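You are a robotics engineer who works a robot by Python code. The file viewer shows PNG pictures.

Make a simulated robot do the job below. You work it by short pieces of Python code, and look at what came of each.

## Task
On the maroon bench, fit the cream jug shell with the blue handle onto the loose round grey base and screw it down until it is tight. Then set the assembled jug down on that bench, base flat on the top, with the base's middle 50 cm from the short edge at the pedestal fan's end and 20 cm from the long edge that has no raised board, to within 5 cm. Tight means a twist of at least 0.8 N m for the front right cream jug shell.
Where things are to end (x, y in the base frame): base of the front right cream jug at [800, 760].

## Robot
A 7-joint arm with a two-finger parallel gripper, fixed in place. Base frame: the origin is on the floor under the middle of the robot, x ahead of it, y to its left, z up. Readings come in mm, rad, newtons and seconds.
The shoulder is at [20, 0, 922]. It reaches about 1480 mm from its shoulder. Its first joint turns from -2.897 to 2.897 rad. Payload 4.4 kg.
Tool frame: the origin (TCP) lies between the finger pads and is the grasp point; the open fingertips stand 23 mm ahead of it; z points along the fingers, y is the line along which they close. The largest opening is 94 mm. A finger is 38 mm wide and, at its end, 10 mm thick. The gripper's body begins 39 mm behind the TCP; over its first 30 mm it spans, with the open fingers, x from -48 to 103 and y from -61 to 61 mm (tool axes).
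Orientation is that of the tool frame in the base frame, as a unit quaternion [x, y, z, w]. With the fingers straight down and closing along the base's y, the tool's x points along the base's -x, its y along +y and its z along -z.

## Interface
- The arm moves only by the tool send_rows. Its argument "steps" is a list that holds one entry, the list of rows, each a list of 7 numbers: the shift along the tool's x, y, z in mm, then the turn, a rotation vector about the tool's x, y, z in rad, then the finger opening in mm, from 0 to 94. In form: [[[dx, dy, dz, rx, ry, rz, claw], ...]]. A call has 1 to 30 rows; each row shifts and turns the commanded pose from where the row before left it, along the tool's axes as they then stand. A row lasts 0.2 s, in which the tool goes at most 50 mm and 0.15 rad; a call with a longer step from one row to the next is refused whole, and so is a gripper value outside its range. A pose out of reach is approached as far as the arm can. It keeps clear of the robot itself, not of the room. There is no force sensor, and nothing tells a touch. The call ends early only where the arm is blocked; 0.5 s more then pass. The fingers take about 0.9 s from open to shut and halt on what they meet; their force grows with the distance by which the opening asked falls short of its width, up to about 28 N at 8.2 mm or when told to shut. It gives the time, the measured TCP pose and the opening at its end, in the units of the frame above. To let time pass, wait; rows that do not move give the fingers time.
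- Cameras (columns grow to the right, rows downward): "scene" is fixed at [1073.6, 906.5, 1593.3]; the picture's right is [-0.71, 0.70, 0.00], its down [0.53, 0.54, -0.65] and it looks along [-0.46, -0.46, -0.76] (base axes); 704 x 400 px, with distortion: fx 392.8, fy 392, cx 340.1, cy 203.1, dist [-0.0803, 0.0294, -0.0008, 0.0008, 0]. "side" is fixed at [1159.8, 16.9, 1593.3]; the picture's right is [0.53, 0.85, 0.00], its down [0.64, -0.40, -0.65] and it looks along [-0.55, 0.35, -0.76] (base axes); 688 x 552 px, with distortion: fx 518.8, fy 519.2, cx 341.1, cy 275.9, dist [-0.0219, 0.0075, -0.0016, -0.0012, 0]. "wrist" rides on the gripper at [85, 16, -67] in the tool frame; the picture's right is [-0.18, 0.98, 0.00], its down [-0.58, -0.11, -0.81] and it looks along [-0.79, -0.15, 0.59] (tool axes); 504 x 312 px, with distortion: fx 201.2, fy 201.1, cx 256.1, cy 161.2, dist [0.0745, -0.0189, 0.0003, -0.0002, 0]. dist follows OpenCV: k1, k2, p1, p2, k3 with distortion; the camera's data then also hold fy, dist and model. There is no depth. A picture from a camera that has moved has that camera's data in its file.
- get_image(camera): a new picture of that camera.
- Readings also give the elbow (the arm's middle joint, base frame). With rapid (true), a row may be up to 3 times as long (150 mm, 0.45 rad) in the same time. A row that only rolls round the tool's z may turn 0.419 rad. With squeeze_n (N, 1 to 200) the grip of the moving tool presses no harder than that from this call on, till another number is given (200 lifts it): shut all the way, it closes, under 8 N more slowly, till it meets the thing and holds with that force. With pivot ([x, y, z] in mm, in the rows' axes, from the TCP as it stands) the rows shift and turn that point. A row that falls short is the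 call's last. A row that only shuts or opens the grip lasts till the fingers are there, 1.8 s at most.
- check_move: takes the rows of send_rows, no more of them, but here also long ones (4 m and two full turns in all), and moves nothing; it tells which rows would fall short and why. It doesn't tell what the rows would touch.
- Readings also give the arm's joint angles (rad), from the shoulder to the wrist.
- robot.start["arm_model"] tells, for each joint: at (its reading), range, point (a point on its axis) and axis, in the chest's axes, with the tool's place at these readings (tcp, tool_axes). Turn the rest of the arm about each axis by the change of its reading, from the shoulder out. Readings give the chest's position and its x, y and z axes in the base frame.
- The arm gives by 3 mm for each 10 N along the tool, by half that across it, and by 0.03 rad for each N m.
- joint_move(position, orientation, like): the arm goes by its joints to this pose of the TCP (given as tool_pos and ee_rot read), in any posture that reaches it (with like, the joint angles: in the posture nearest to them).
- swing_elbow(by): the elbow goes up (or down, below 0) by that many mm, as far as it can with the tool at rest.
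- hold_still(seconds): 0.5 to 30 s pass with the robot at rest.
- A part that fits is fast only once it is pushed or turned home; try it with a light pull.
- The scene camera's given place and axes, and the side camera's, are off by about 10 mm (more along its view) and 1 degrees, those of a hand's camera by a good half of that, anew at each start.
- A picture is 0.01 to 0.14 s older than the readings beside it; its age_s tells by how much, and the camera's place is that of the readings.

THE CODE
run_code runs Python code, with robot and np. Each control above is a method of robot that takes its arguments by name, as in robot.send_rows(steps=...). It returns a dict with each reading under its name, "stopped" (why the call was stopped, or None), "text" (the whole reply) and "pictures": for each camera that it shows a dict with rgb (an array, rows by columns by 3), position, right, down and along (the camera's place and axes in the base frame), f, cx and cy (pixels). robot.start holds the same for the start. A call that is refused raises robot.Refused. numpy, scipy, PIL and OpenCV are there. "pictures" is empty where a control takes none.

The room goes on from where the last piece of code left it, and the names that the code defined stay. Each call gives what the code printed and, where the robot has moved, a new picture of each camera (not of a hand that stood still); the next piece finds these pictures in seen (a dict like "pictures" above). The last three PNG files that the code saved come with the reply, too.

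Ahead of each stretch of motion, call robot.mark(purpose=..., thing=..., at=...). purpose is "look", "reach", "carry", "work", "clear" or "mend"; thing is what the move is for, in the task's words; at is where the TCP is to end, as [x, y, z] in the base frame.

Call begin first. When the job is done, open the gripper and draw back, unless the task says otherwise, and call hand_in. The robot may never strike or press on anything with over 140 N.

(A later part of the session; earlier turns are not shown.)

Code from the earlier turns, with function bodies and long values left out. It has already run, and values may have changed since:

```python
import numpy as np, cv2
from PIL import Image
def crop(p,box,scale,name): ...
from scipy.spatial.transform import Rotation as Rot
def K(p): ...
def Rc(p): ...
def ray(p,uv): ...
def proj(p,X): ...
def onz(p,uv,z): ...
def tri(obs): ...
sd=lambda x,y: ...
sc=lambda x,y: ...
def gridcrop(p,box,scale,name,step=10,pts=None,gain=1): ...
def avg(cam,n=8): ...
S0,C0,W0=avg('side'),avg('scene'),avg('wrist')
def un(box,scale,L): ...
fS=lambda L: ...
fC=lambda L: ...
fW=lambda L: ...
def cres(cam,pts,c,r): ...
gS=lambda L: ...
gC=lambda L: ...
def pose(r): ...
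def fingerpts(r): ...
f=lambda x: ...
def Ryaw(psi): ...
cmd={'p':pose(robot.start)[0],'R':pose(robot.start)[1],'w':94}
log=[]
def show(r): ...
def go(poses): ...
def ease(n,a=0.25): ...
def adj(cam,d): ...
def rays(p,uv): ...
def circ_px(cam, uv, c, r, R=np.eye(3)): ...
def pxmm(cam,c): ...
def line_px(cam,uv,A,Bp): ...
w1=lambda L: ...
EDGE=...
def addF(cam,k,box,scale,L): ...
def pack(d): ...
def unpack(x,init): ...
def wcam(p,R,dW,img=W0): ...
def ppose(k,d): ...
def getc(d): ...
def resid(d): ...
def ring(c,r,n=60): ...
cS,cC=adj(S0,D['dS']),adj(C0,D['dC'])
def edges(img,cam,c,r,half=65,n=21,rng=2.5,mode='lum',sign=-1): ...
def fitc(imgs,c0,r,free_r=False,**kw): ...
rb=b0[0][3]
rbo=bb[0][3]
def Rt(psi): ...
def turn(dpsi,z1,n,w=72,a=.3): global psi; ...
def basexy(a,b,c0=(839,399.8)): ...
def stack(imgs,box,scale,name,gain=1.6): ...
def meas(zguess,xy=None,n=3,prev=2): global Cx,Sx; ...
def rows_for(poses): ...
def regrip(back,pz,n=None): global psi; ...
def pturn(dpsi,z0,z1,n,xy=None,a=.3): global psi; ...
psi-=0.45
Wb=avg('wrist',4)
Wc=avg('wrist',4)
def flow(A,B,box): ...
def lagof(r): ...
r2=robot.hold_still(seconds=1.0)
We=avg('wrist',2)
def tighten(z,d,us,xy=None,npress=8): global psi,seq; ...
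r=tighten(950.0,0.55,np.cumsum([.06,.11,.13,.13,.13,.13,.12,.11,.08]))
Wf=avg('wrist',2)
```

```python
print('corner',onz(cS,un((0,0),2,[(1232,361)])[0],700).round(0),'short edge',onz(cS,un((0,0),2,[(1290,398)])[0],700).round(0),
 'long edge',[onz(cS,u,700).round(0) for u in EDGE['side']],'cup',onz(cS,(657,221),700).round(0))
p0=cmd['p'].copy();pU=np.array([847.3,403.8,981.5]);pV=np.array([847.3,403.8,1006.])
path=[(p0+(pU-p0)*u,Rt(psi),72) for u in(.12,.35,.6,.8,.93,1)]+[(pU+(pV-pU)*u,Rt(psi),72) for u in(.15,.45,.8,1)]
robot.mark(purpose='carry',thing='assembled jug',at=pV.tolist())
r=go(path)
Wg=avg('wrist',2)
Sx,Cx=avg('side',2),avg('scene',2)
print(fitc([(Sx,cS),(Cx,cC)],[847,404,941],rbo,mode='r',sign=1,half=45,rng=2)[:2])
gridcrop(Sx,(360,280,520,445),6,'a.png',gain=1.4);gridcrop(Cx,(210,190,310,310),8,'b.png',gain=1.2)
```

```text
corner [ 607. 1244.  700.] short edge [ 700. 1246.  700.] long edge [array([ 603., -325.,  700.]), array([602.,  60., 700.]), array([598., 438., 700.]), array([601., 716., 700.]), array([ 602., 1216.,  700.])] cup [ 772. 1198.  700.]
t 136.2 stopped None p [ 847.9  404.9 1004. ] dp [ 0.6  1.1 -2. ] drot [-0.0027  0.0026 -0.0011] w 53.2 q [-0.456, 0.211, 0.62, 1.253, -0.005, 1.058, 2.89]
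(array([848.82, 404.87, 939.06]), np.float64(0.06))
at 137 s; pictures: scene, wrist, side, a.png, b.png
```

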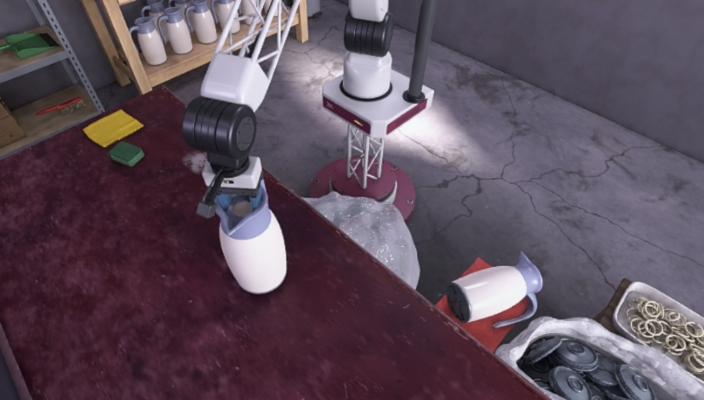

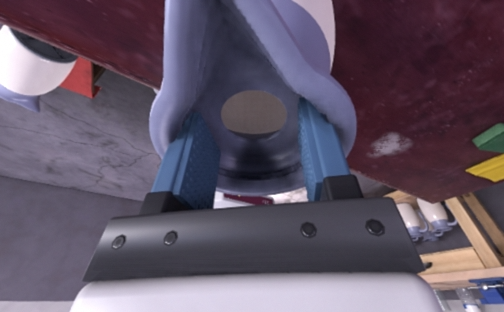

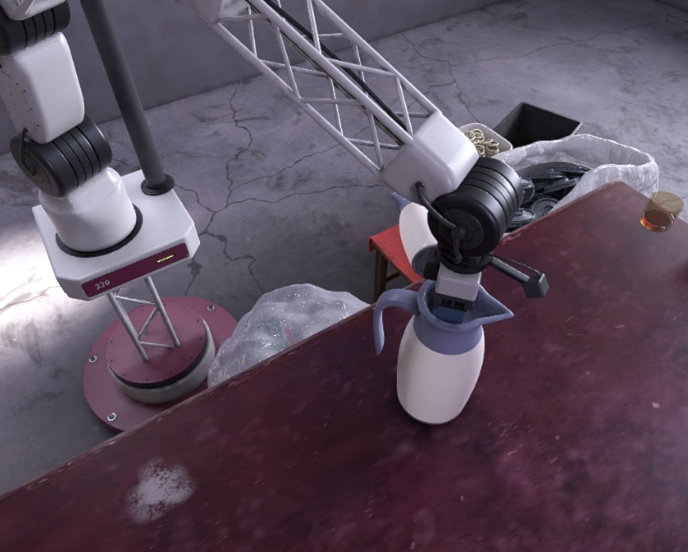

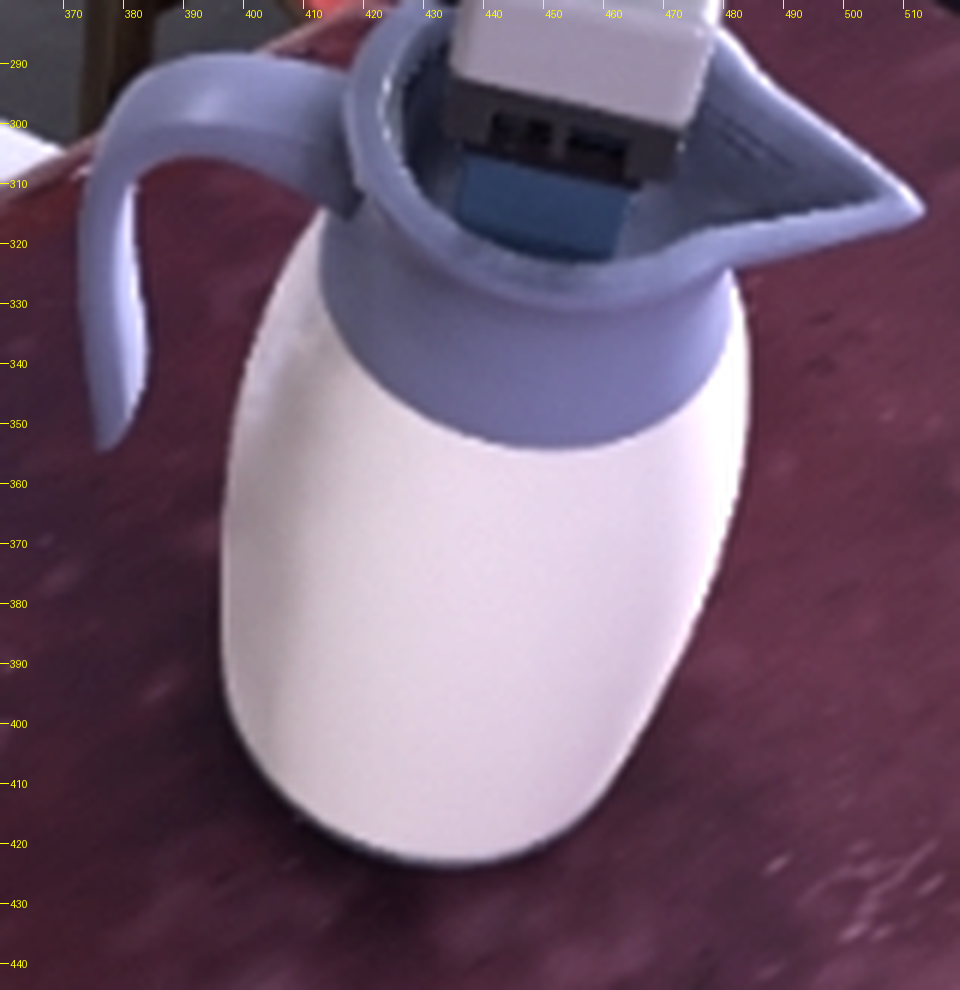

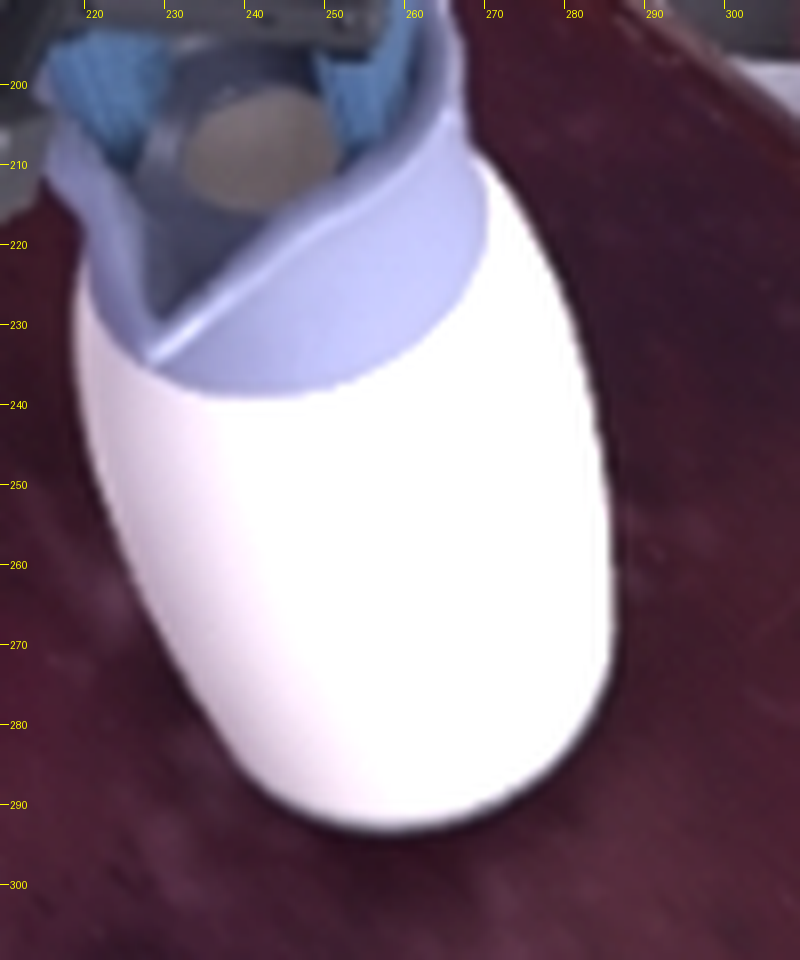

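```python
p0=cmd['p'].copy();pE=np.array([799.5,757.,980.]);dps=0.6
path=[]
us=ease(16,.35)
for i,u in enumerate(us):
    p=p0+(pE-p0)*u;t=(i+1)/16
    p[2]=1006+12*np.sin(np.pi*min(1,t/0.9))-12*max(0,(t-.75)/.25)**1.5
    path.append((p,Rt(psi+dps*u),72))
for z in(988,984,981.5,980): path.append((np.r_[pE[:2],z],Rt(psi+dps),72))
print(robot.check_move(steps=[rows_for(path)])['text'])
robot.mark(purpose='carry',thing='assembled jug',at=pE.tolist())
r=go(path);psi+=dps
Sx,Cx=avg('side',2),avg('scene',2)
print(fitc([(Sx,cS),(Cx,cC)],[800,757,916],rbo,mode='r',sign=1,half=45,rng=3)[:2])
u=proj(cS,[800,757,800])[0].astype(int);gridcrop(Sx,(u[0]-80,u[1]-90,u[0]+80,u[1]+70),6,'a.png',gain=1.4,pts=[(proj(cS,ring([800,760,703],64)),'lime')])
u=proj(cC,[800,757,800])[0].astype(int);gridcrop(Cx,(u[0]-70,min(u[1]-80,260),u[0]+70,400),6,'b.png',gain=1.2,pts=[(proj(cC,ring([800,760,703],64)),'lime')])
```

```text
every row is in reach
t 143.6 stopped None p [801.5 757.4 980.8] dp [2.  0.4 0.8] drot [ 0.0006  0.0012 -0.0074] w 56.7 q [-0.77, 0.539, 0.496, 0.911, -0.003, 1.192, 2.609]
(array([802.21, 757.23, 916.68]), np.float64(0.08))
at 144 s; pictures: scene, wrist, side, a.png, b.png
```

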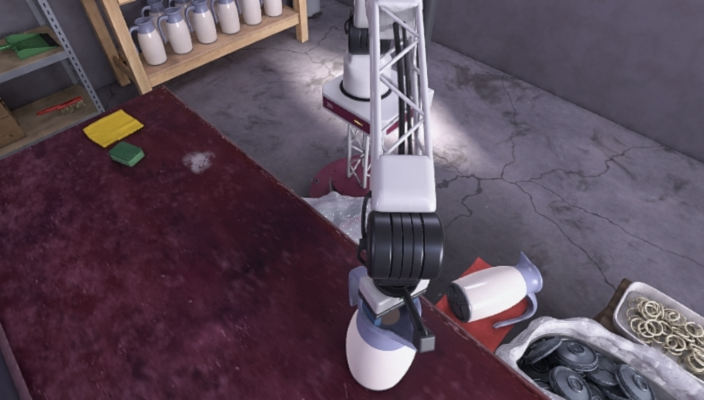

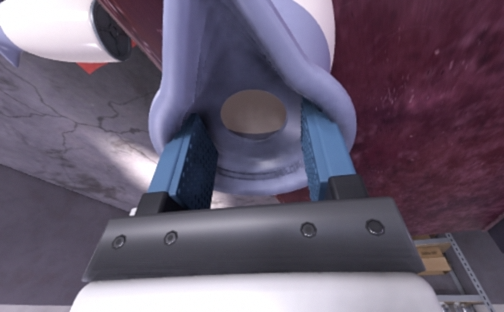

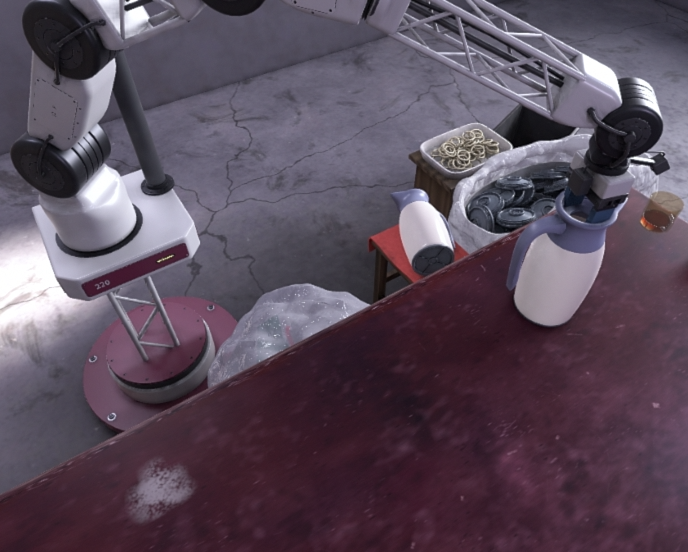

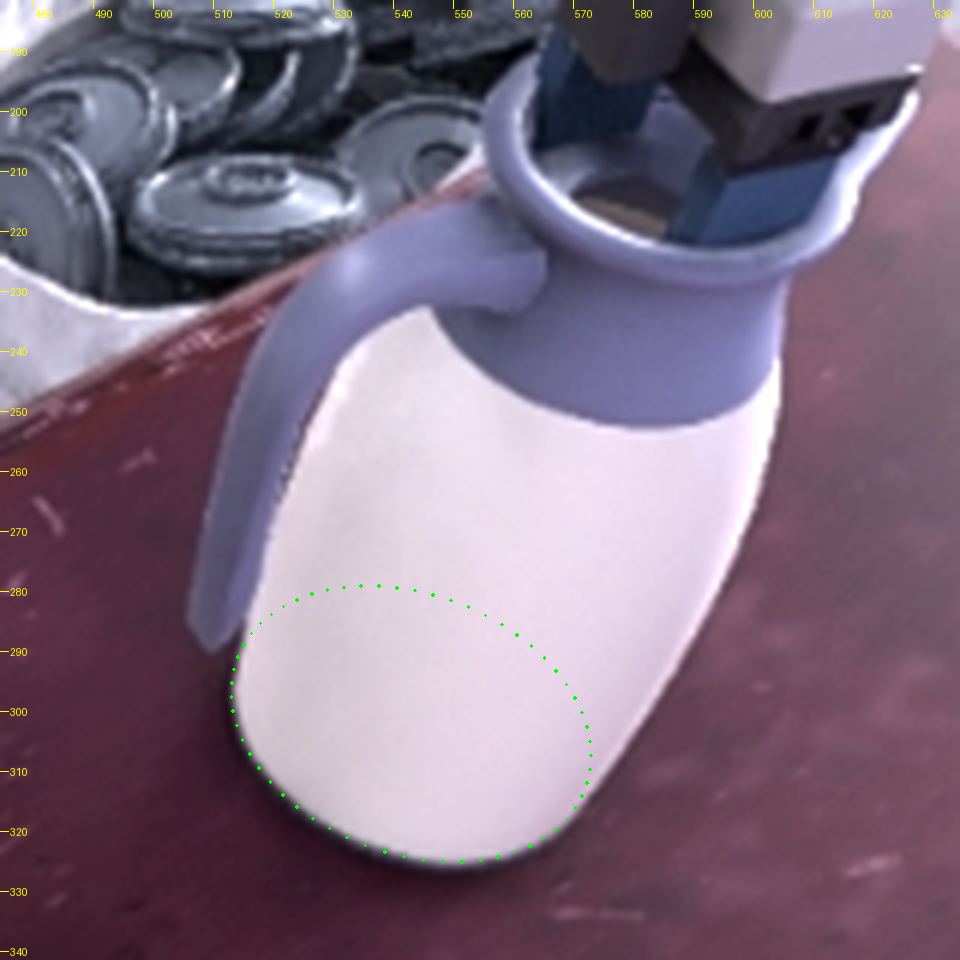

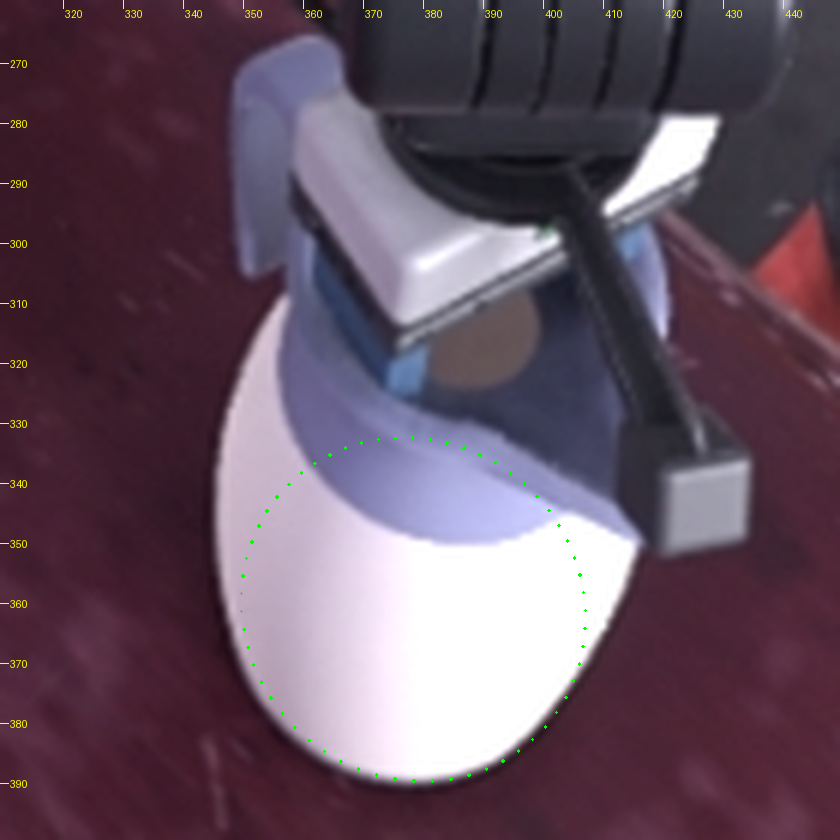

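```python
p0=cmd['p'].copy();pF=np.array([700,665,1140.]);Rn=Rt(psi)
path=[(p0,Rn,32)]
for dz in(6,20,42): path.append((p0+[0,0,dz],Rn,32))
a=p0+[0,0,42]
for u,w in zip((.14,.32,.5,.68,.84,.95,1),(45,65,85,94,94,94,94)):
    ctrl=np.r_[a[:2],pF[2]-15];path.append(((1-u)**2*a+2*u*(1-u)*ctrl+u*u*pF,Rn,w))
print(robot.check_move(steps=[rows_for(path)])['text'])
robot.mark(purpose='clear',thing='assembled jug',at=pF.tolist())
r=go(path)
Sx,Cx=avg('side',3),avg('scene',3)
print('border',fitc([(Sx,cS),(Cx,cC)],[801,757,916],rbo,mode='r',sign=1,half=45,rng=3)[:2],'foot',fitc([(Sx,cS),(Cx,cC)],[801,757,706],rb,mode='r',half=55,rng=3)[:2])
u=proj(cS,[800,757,800])[0].astype(int);gridcrop(Sx,(u[0]-90,u[1]-130,u[0]+100,u[1]+70),5,'a.png',gain=1.4)
u=proj(cC,[800,757,800])[0].astype(int);gridcrop(Cx,(u[0]-70,250,u[0]+70,400),6,'b.png',gain=1.1)
```

```text
every row is in reach
t 149.9 stopped None p [ 703.5  664.5 1138.5] dp [ 3.5 -0.5 -1.5] drot [ 0.005   0.002  -0.0074] w 94.2 q [-0.771, 0.234, 0.513, 1.143, -0.002, 1.246, 2.609]
border (array([807.55, 755.84, 916.59]), np.float64(0.08)) foot (array([808.28, 756.81, 707.17]), np.float64(0.13))
at 150 s; pictures: scene, wrist, side, a.png, b.png
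```

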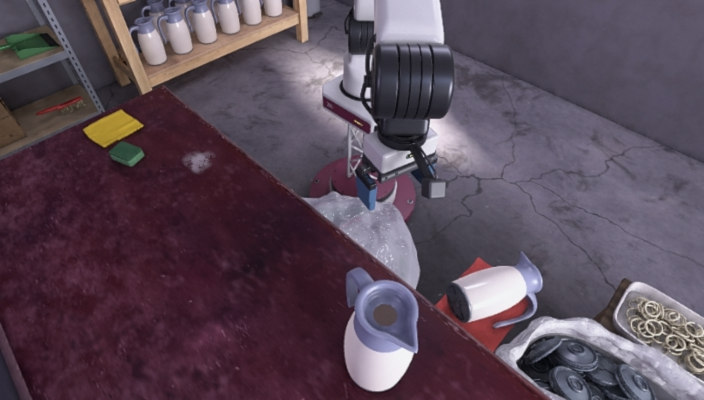

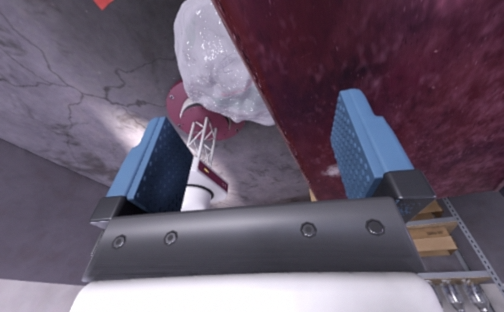

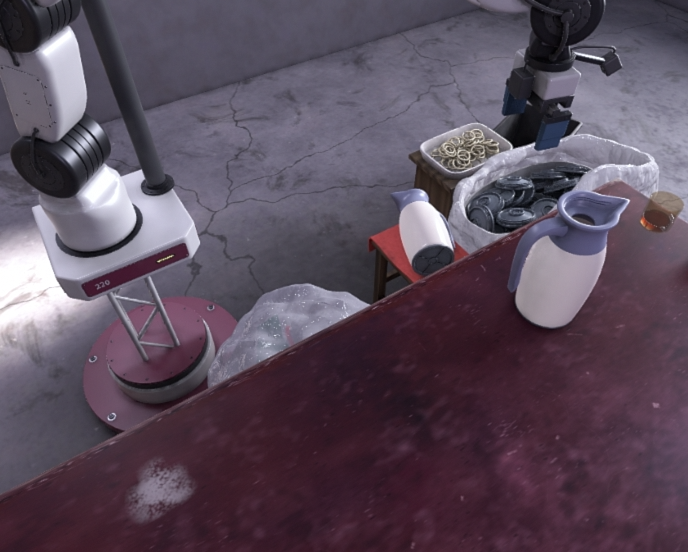

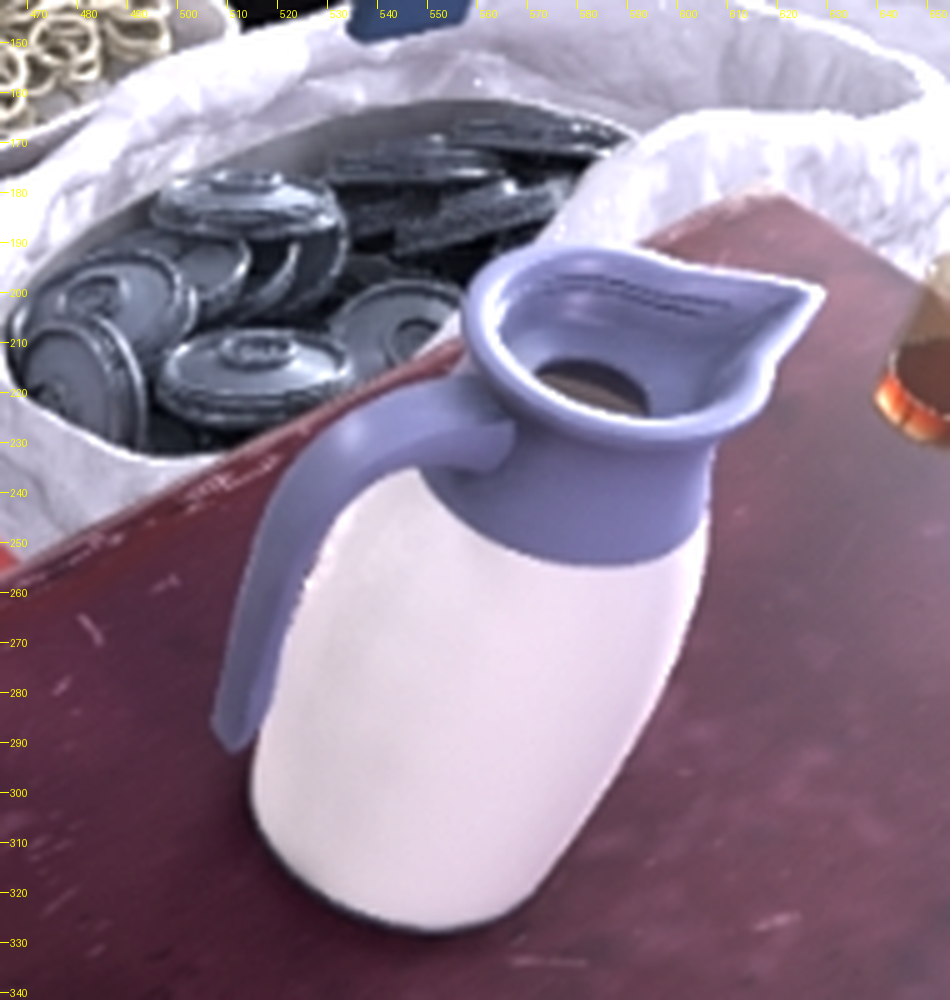

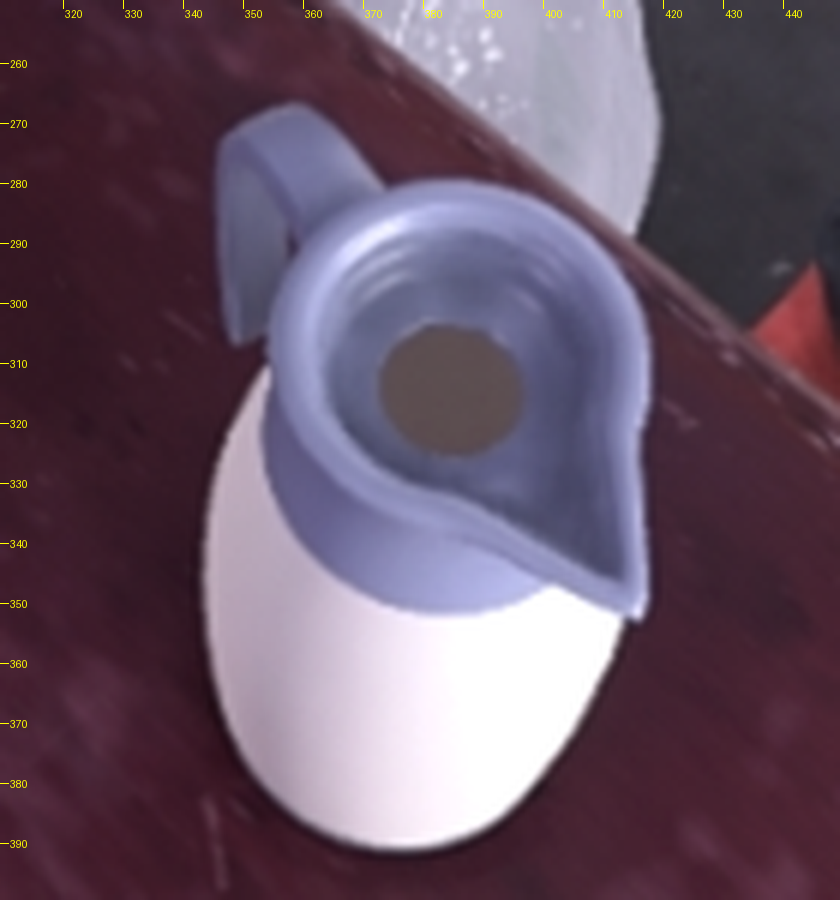

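```python
r=robot.hold_still(seconds=2.0)
Sy,Cy=avg('side',3),avg('scene',3)
print('border',fitc([(Sy,cS),(Cy,cC)],[807,756,916],rbo,mode='r',sign=1,half=45,rng=3)[:2],'foot',fitc([(Sy,cS),(Cy,cC)],[807,757,706],rb,mode='r',half=55,rng=3)[:2])
def dif(A,B_):
    a,b=A['rgb'].astype(float),B_['rgb'].astype(float);b*=np.median(a)/np.median(b);return np.clip(np.abs(a-b)*3,0,255).astype(np.uint8)
Image.fromarray(dif(S0,Sy)).save('a.png');Image.fromarray(dif(C0,Cy)).save('b.png')
```

```text
border (array([807.47, 755.89, 916.46]), np.float64(0.09)) foot (array([808.24, 756.84, 707.24]), np.float64(0.13))
at 152 s; pictures: scene, wrist, side, a.png, b.png
```

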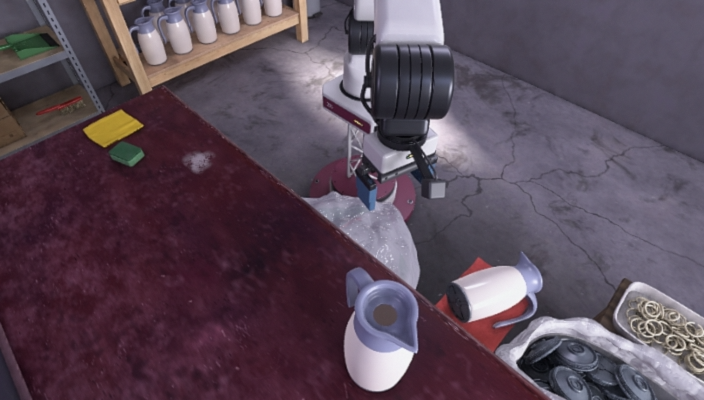

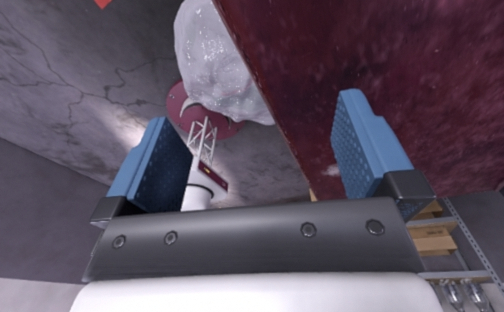

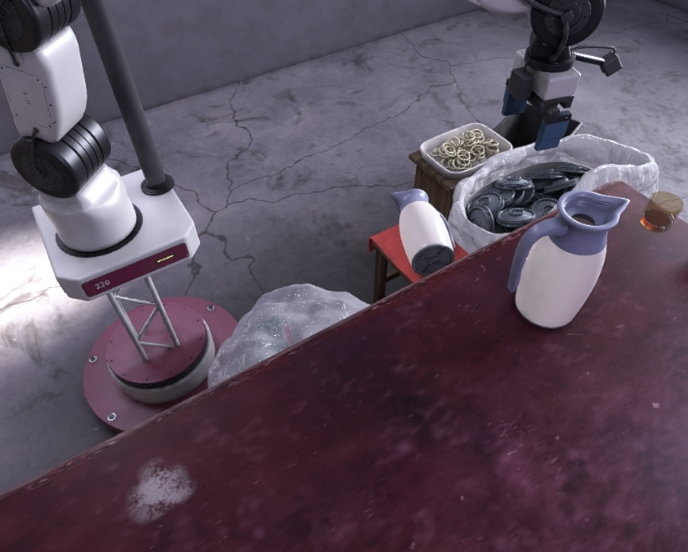

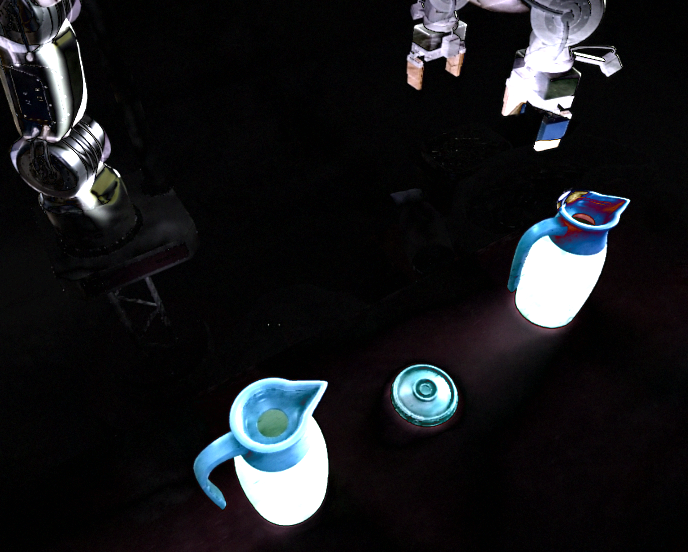

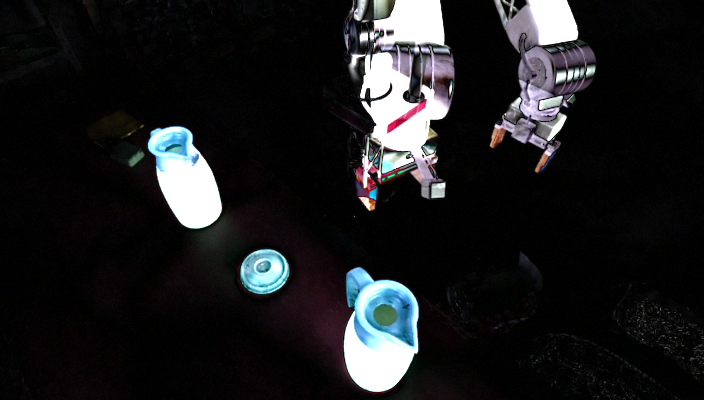

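Request:
hand_in()

```text
Handed in.
```

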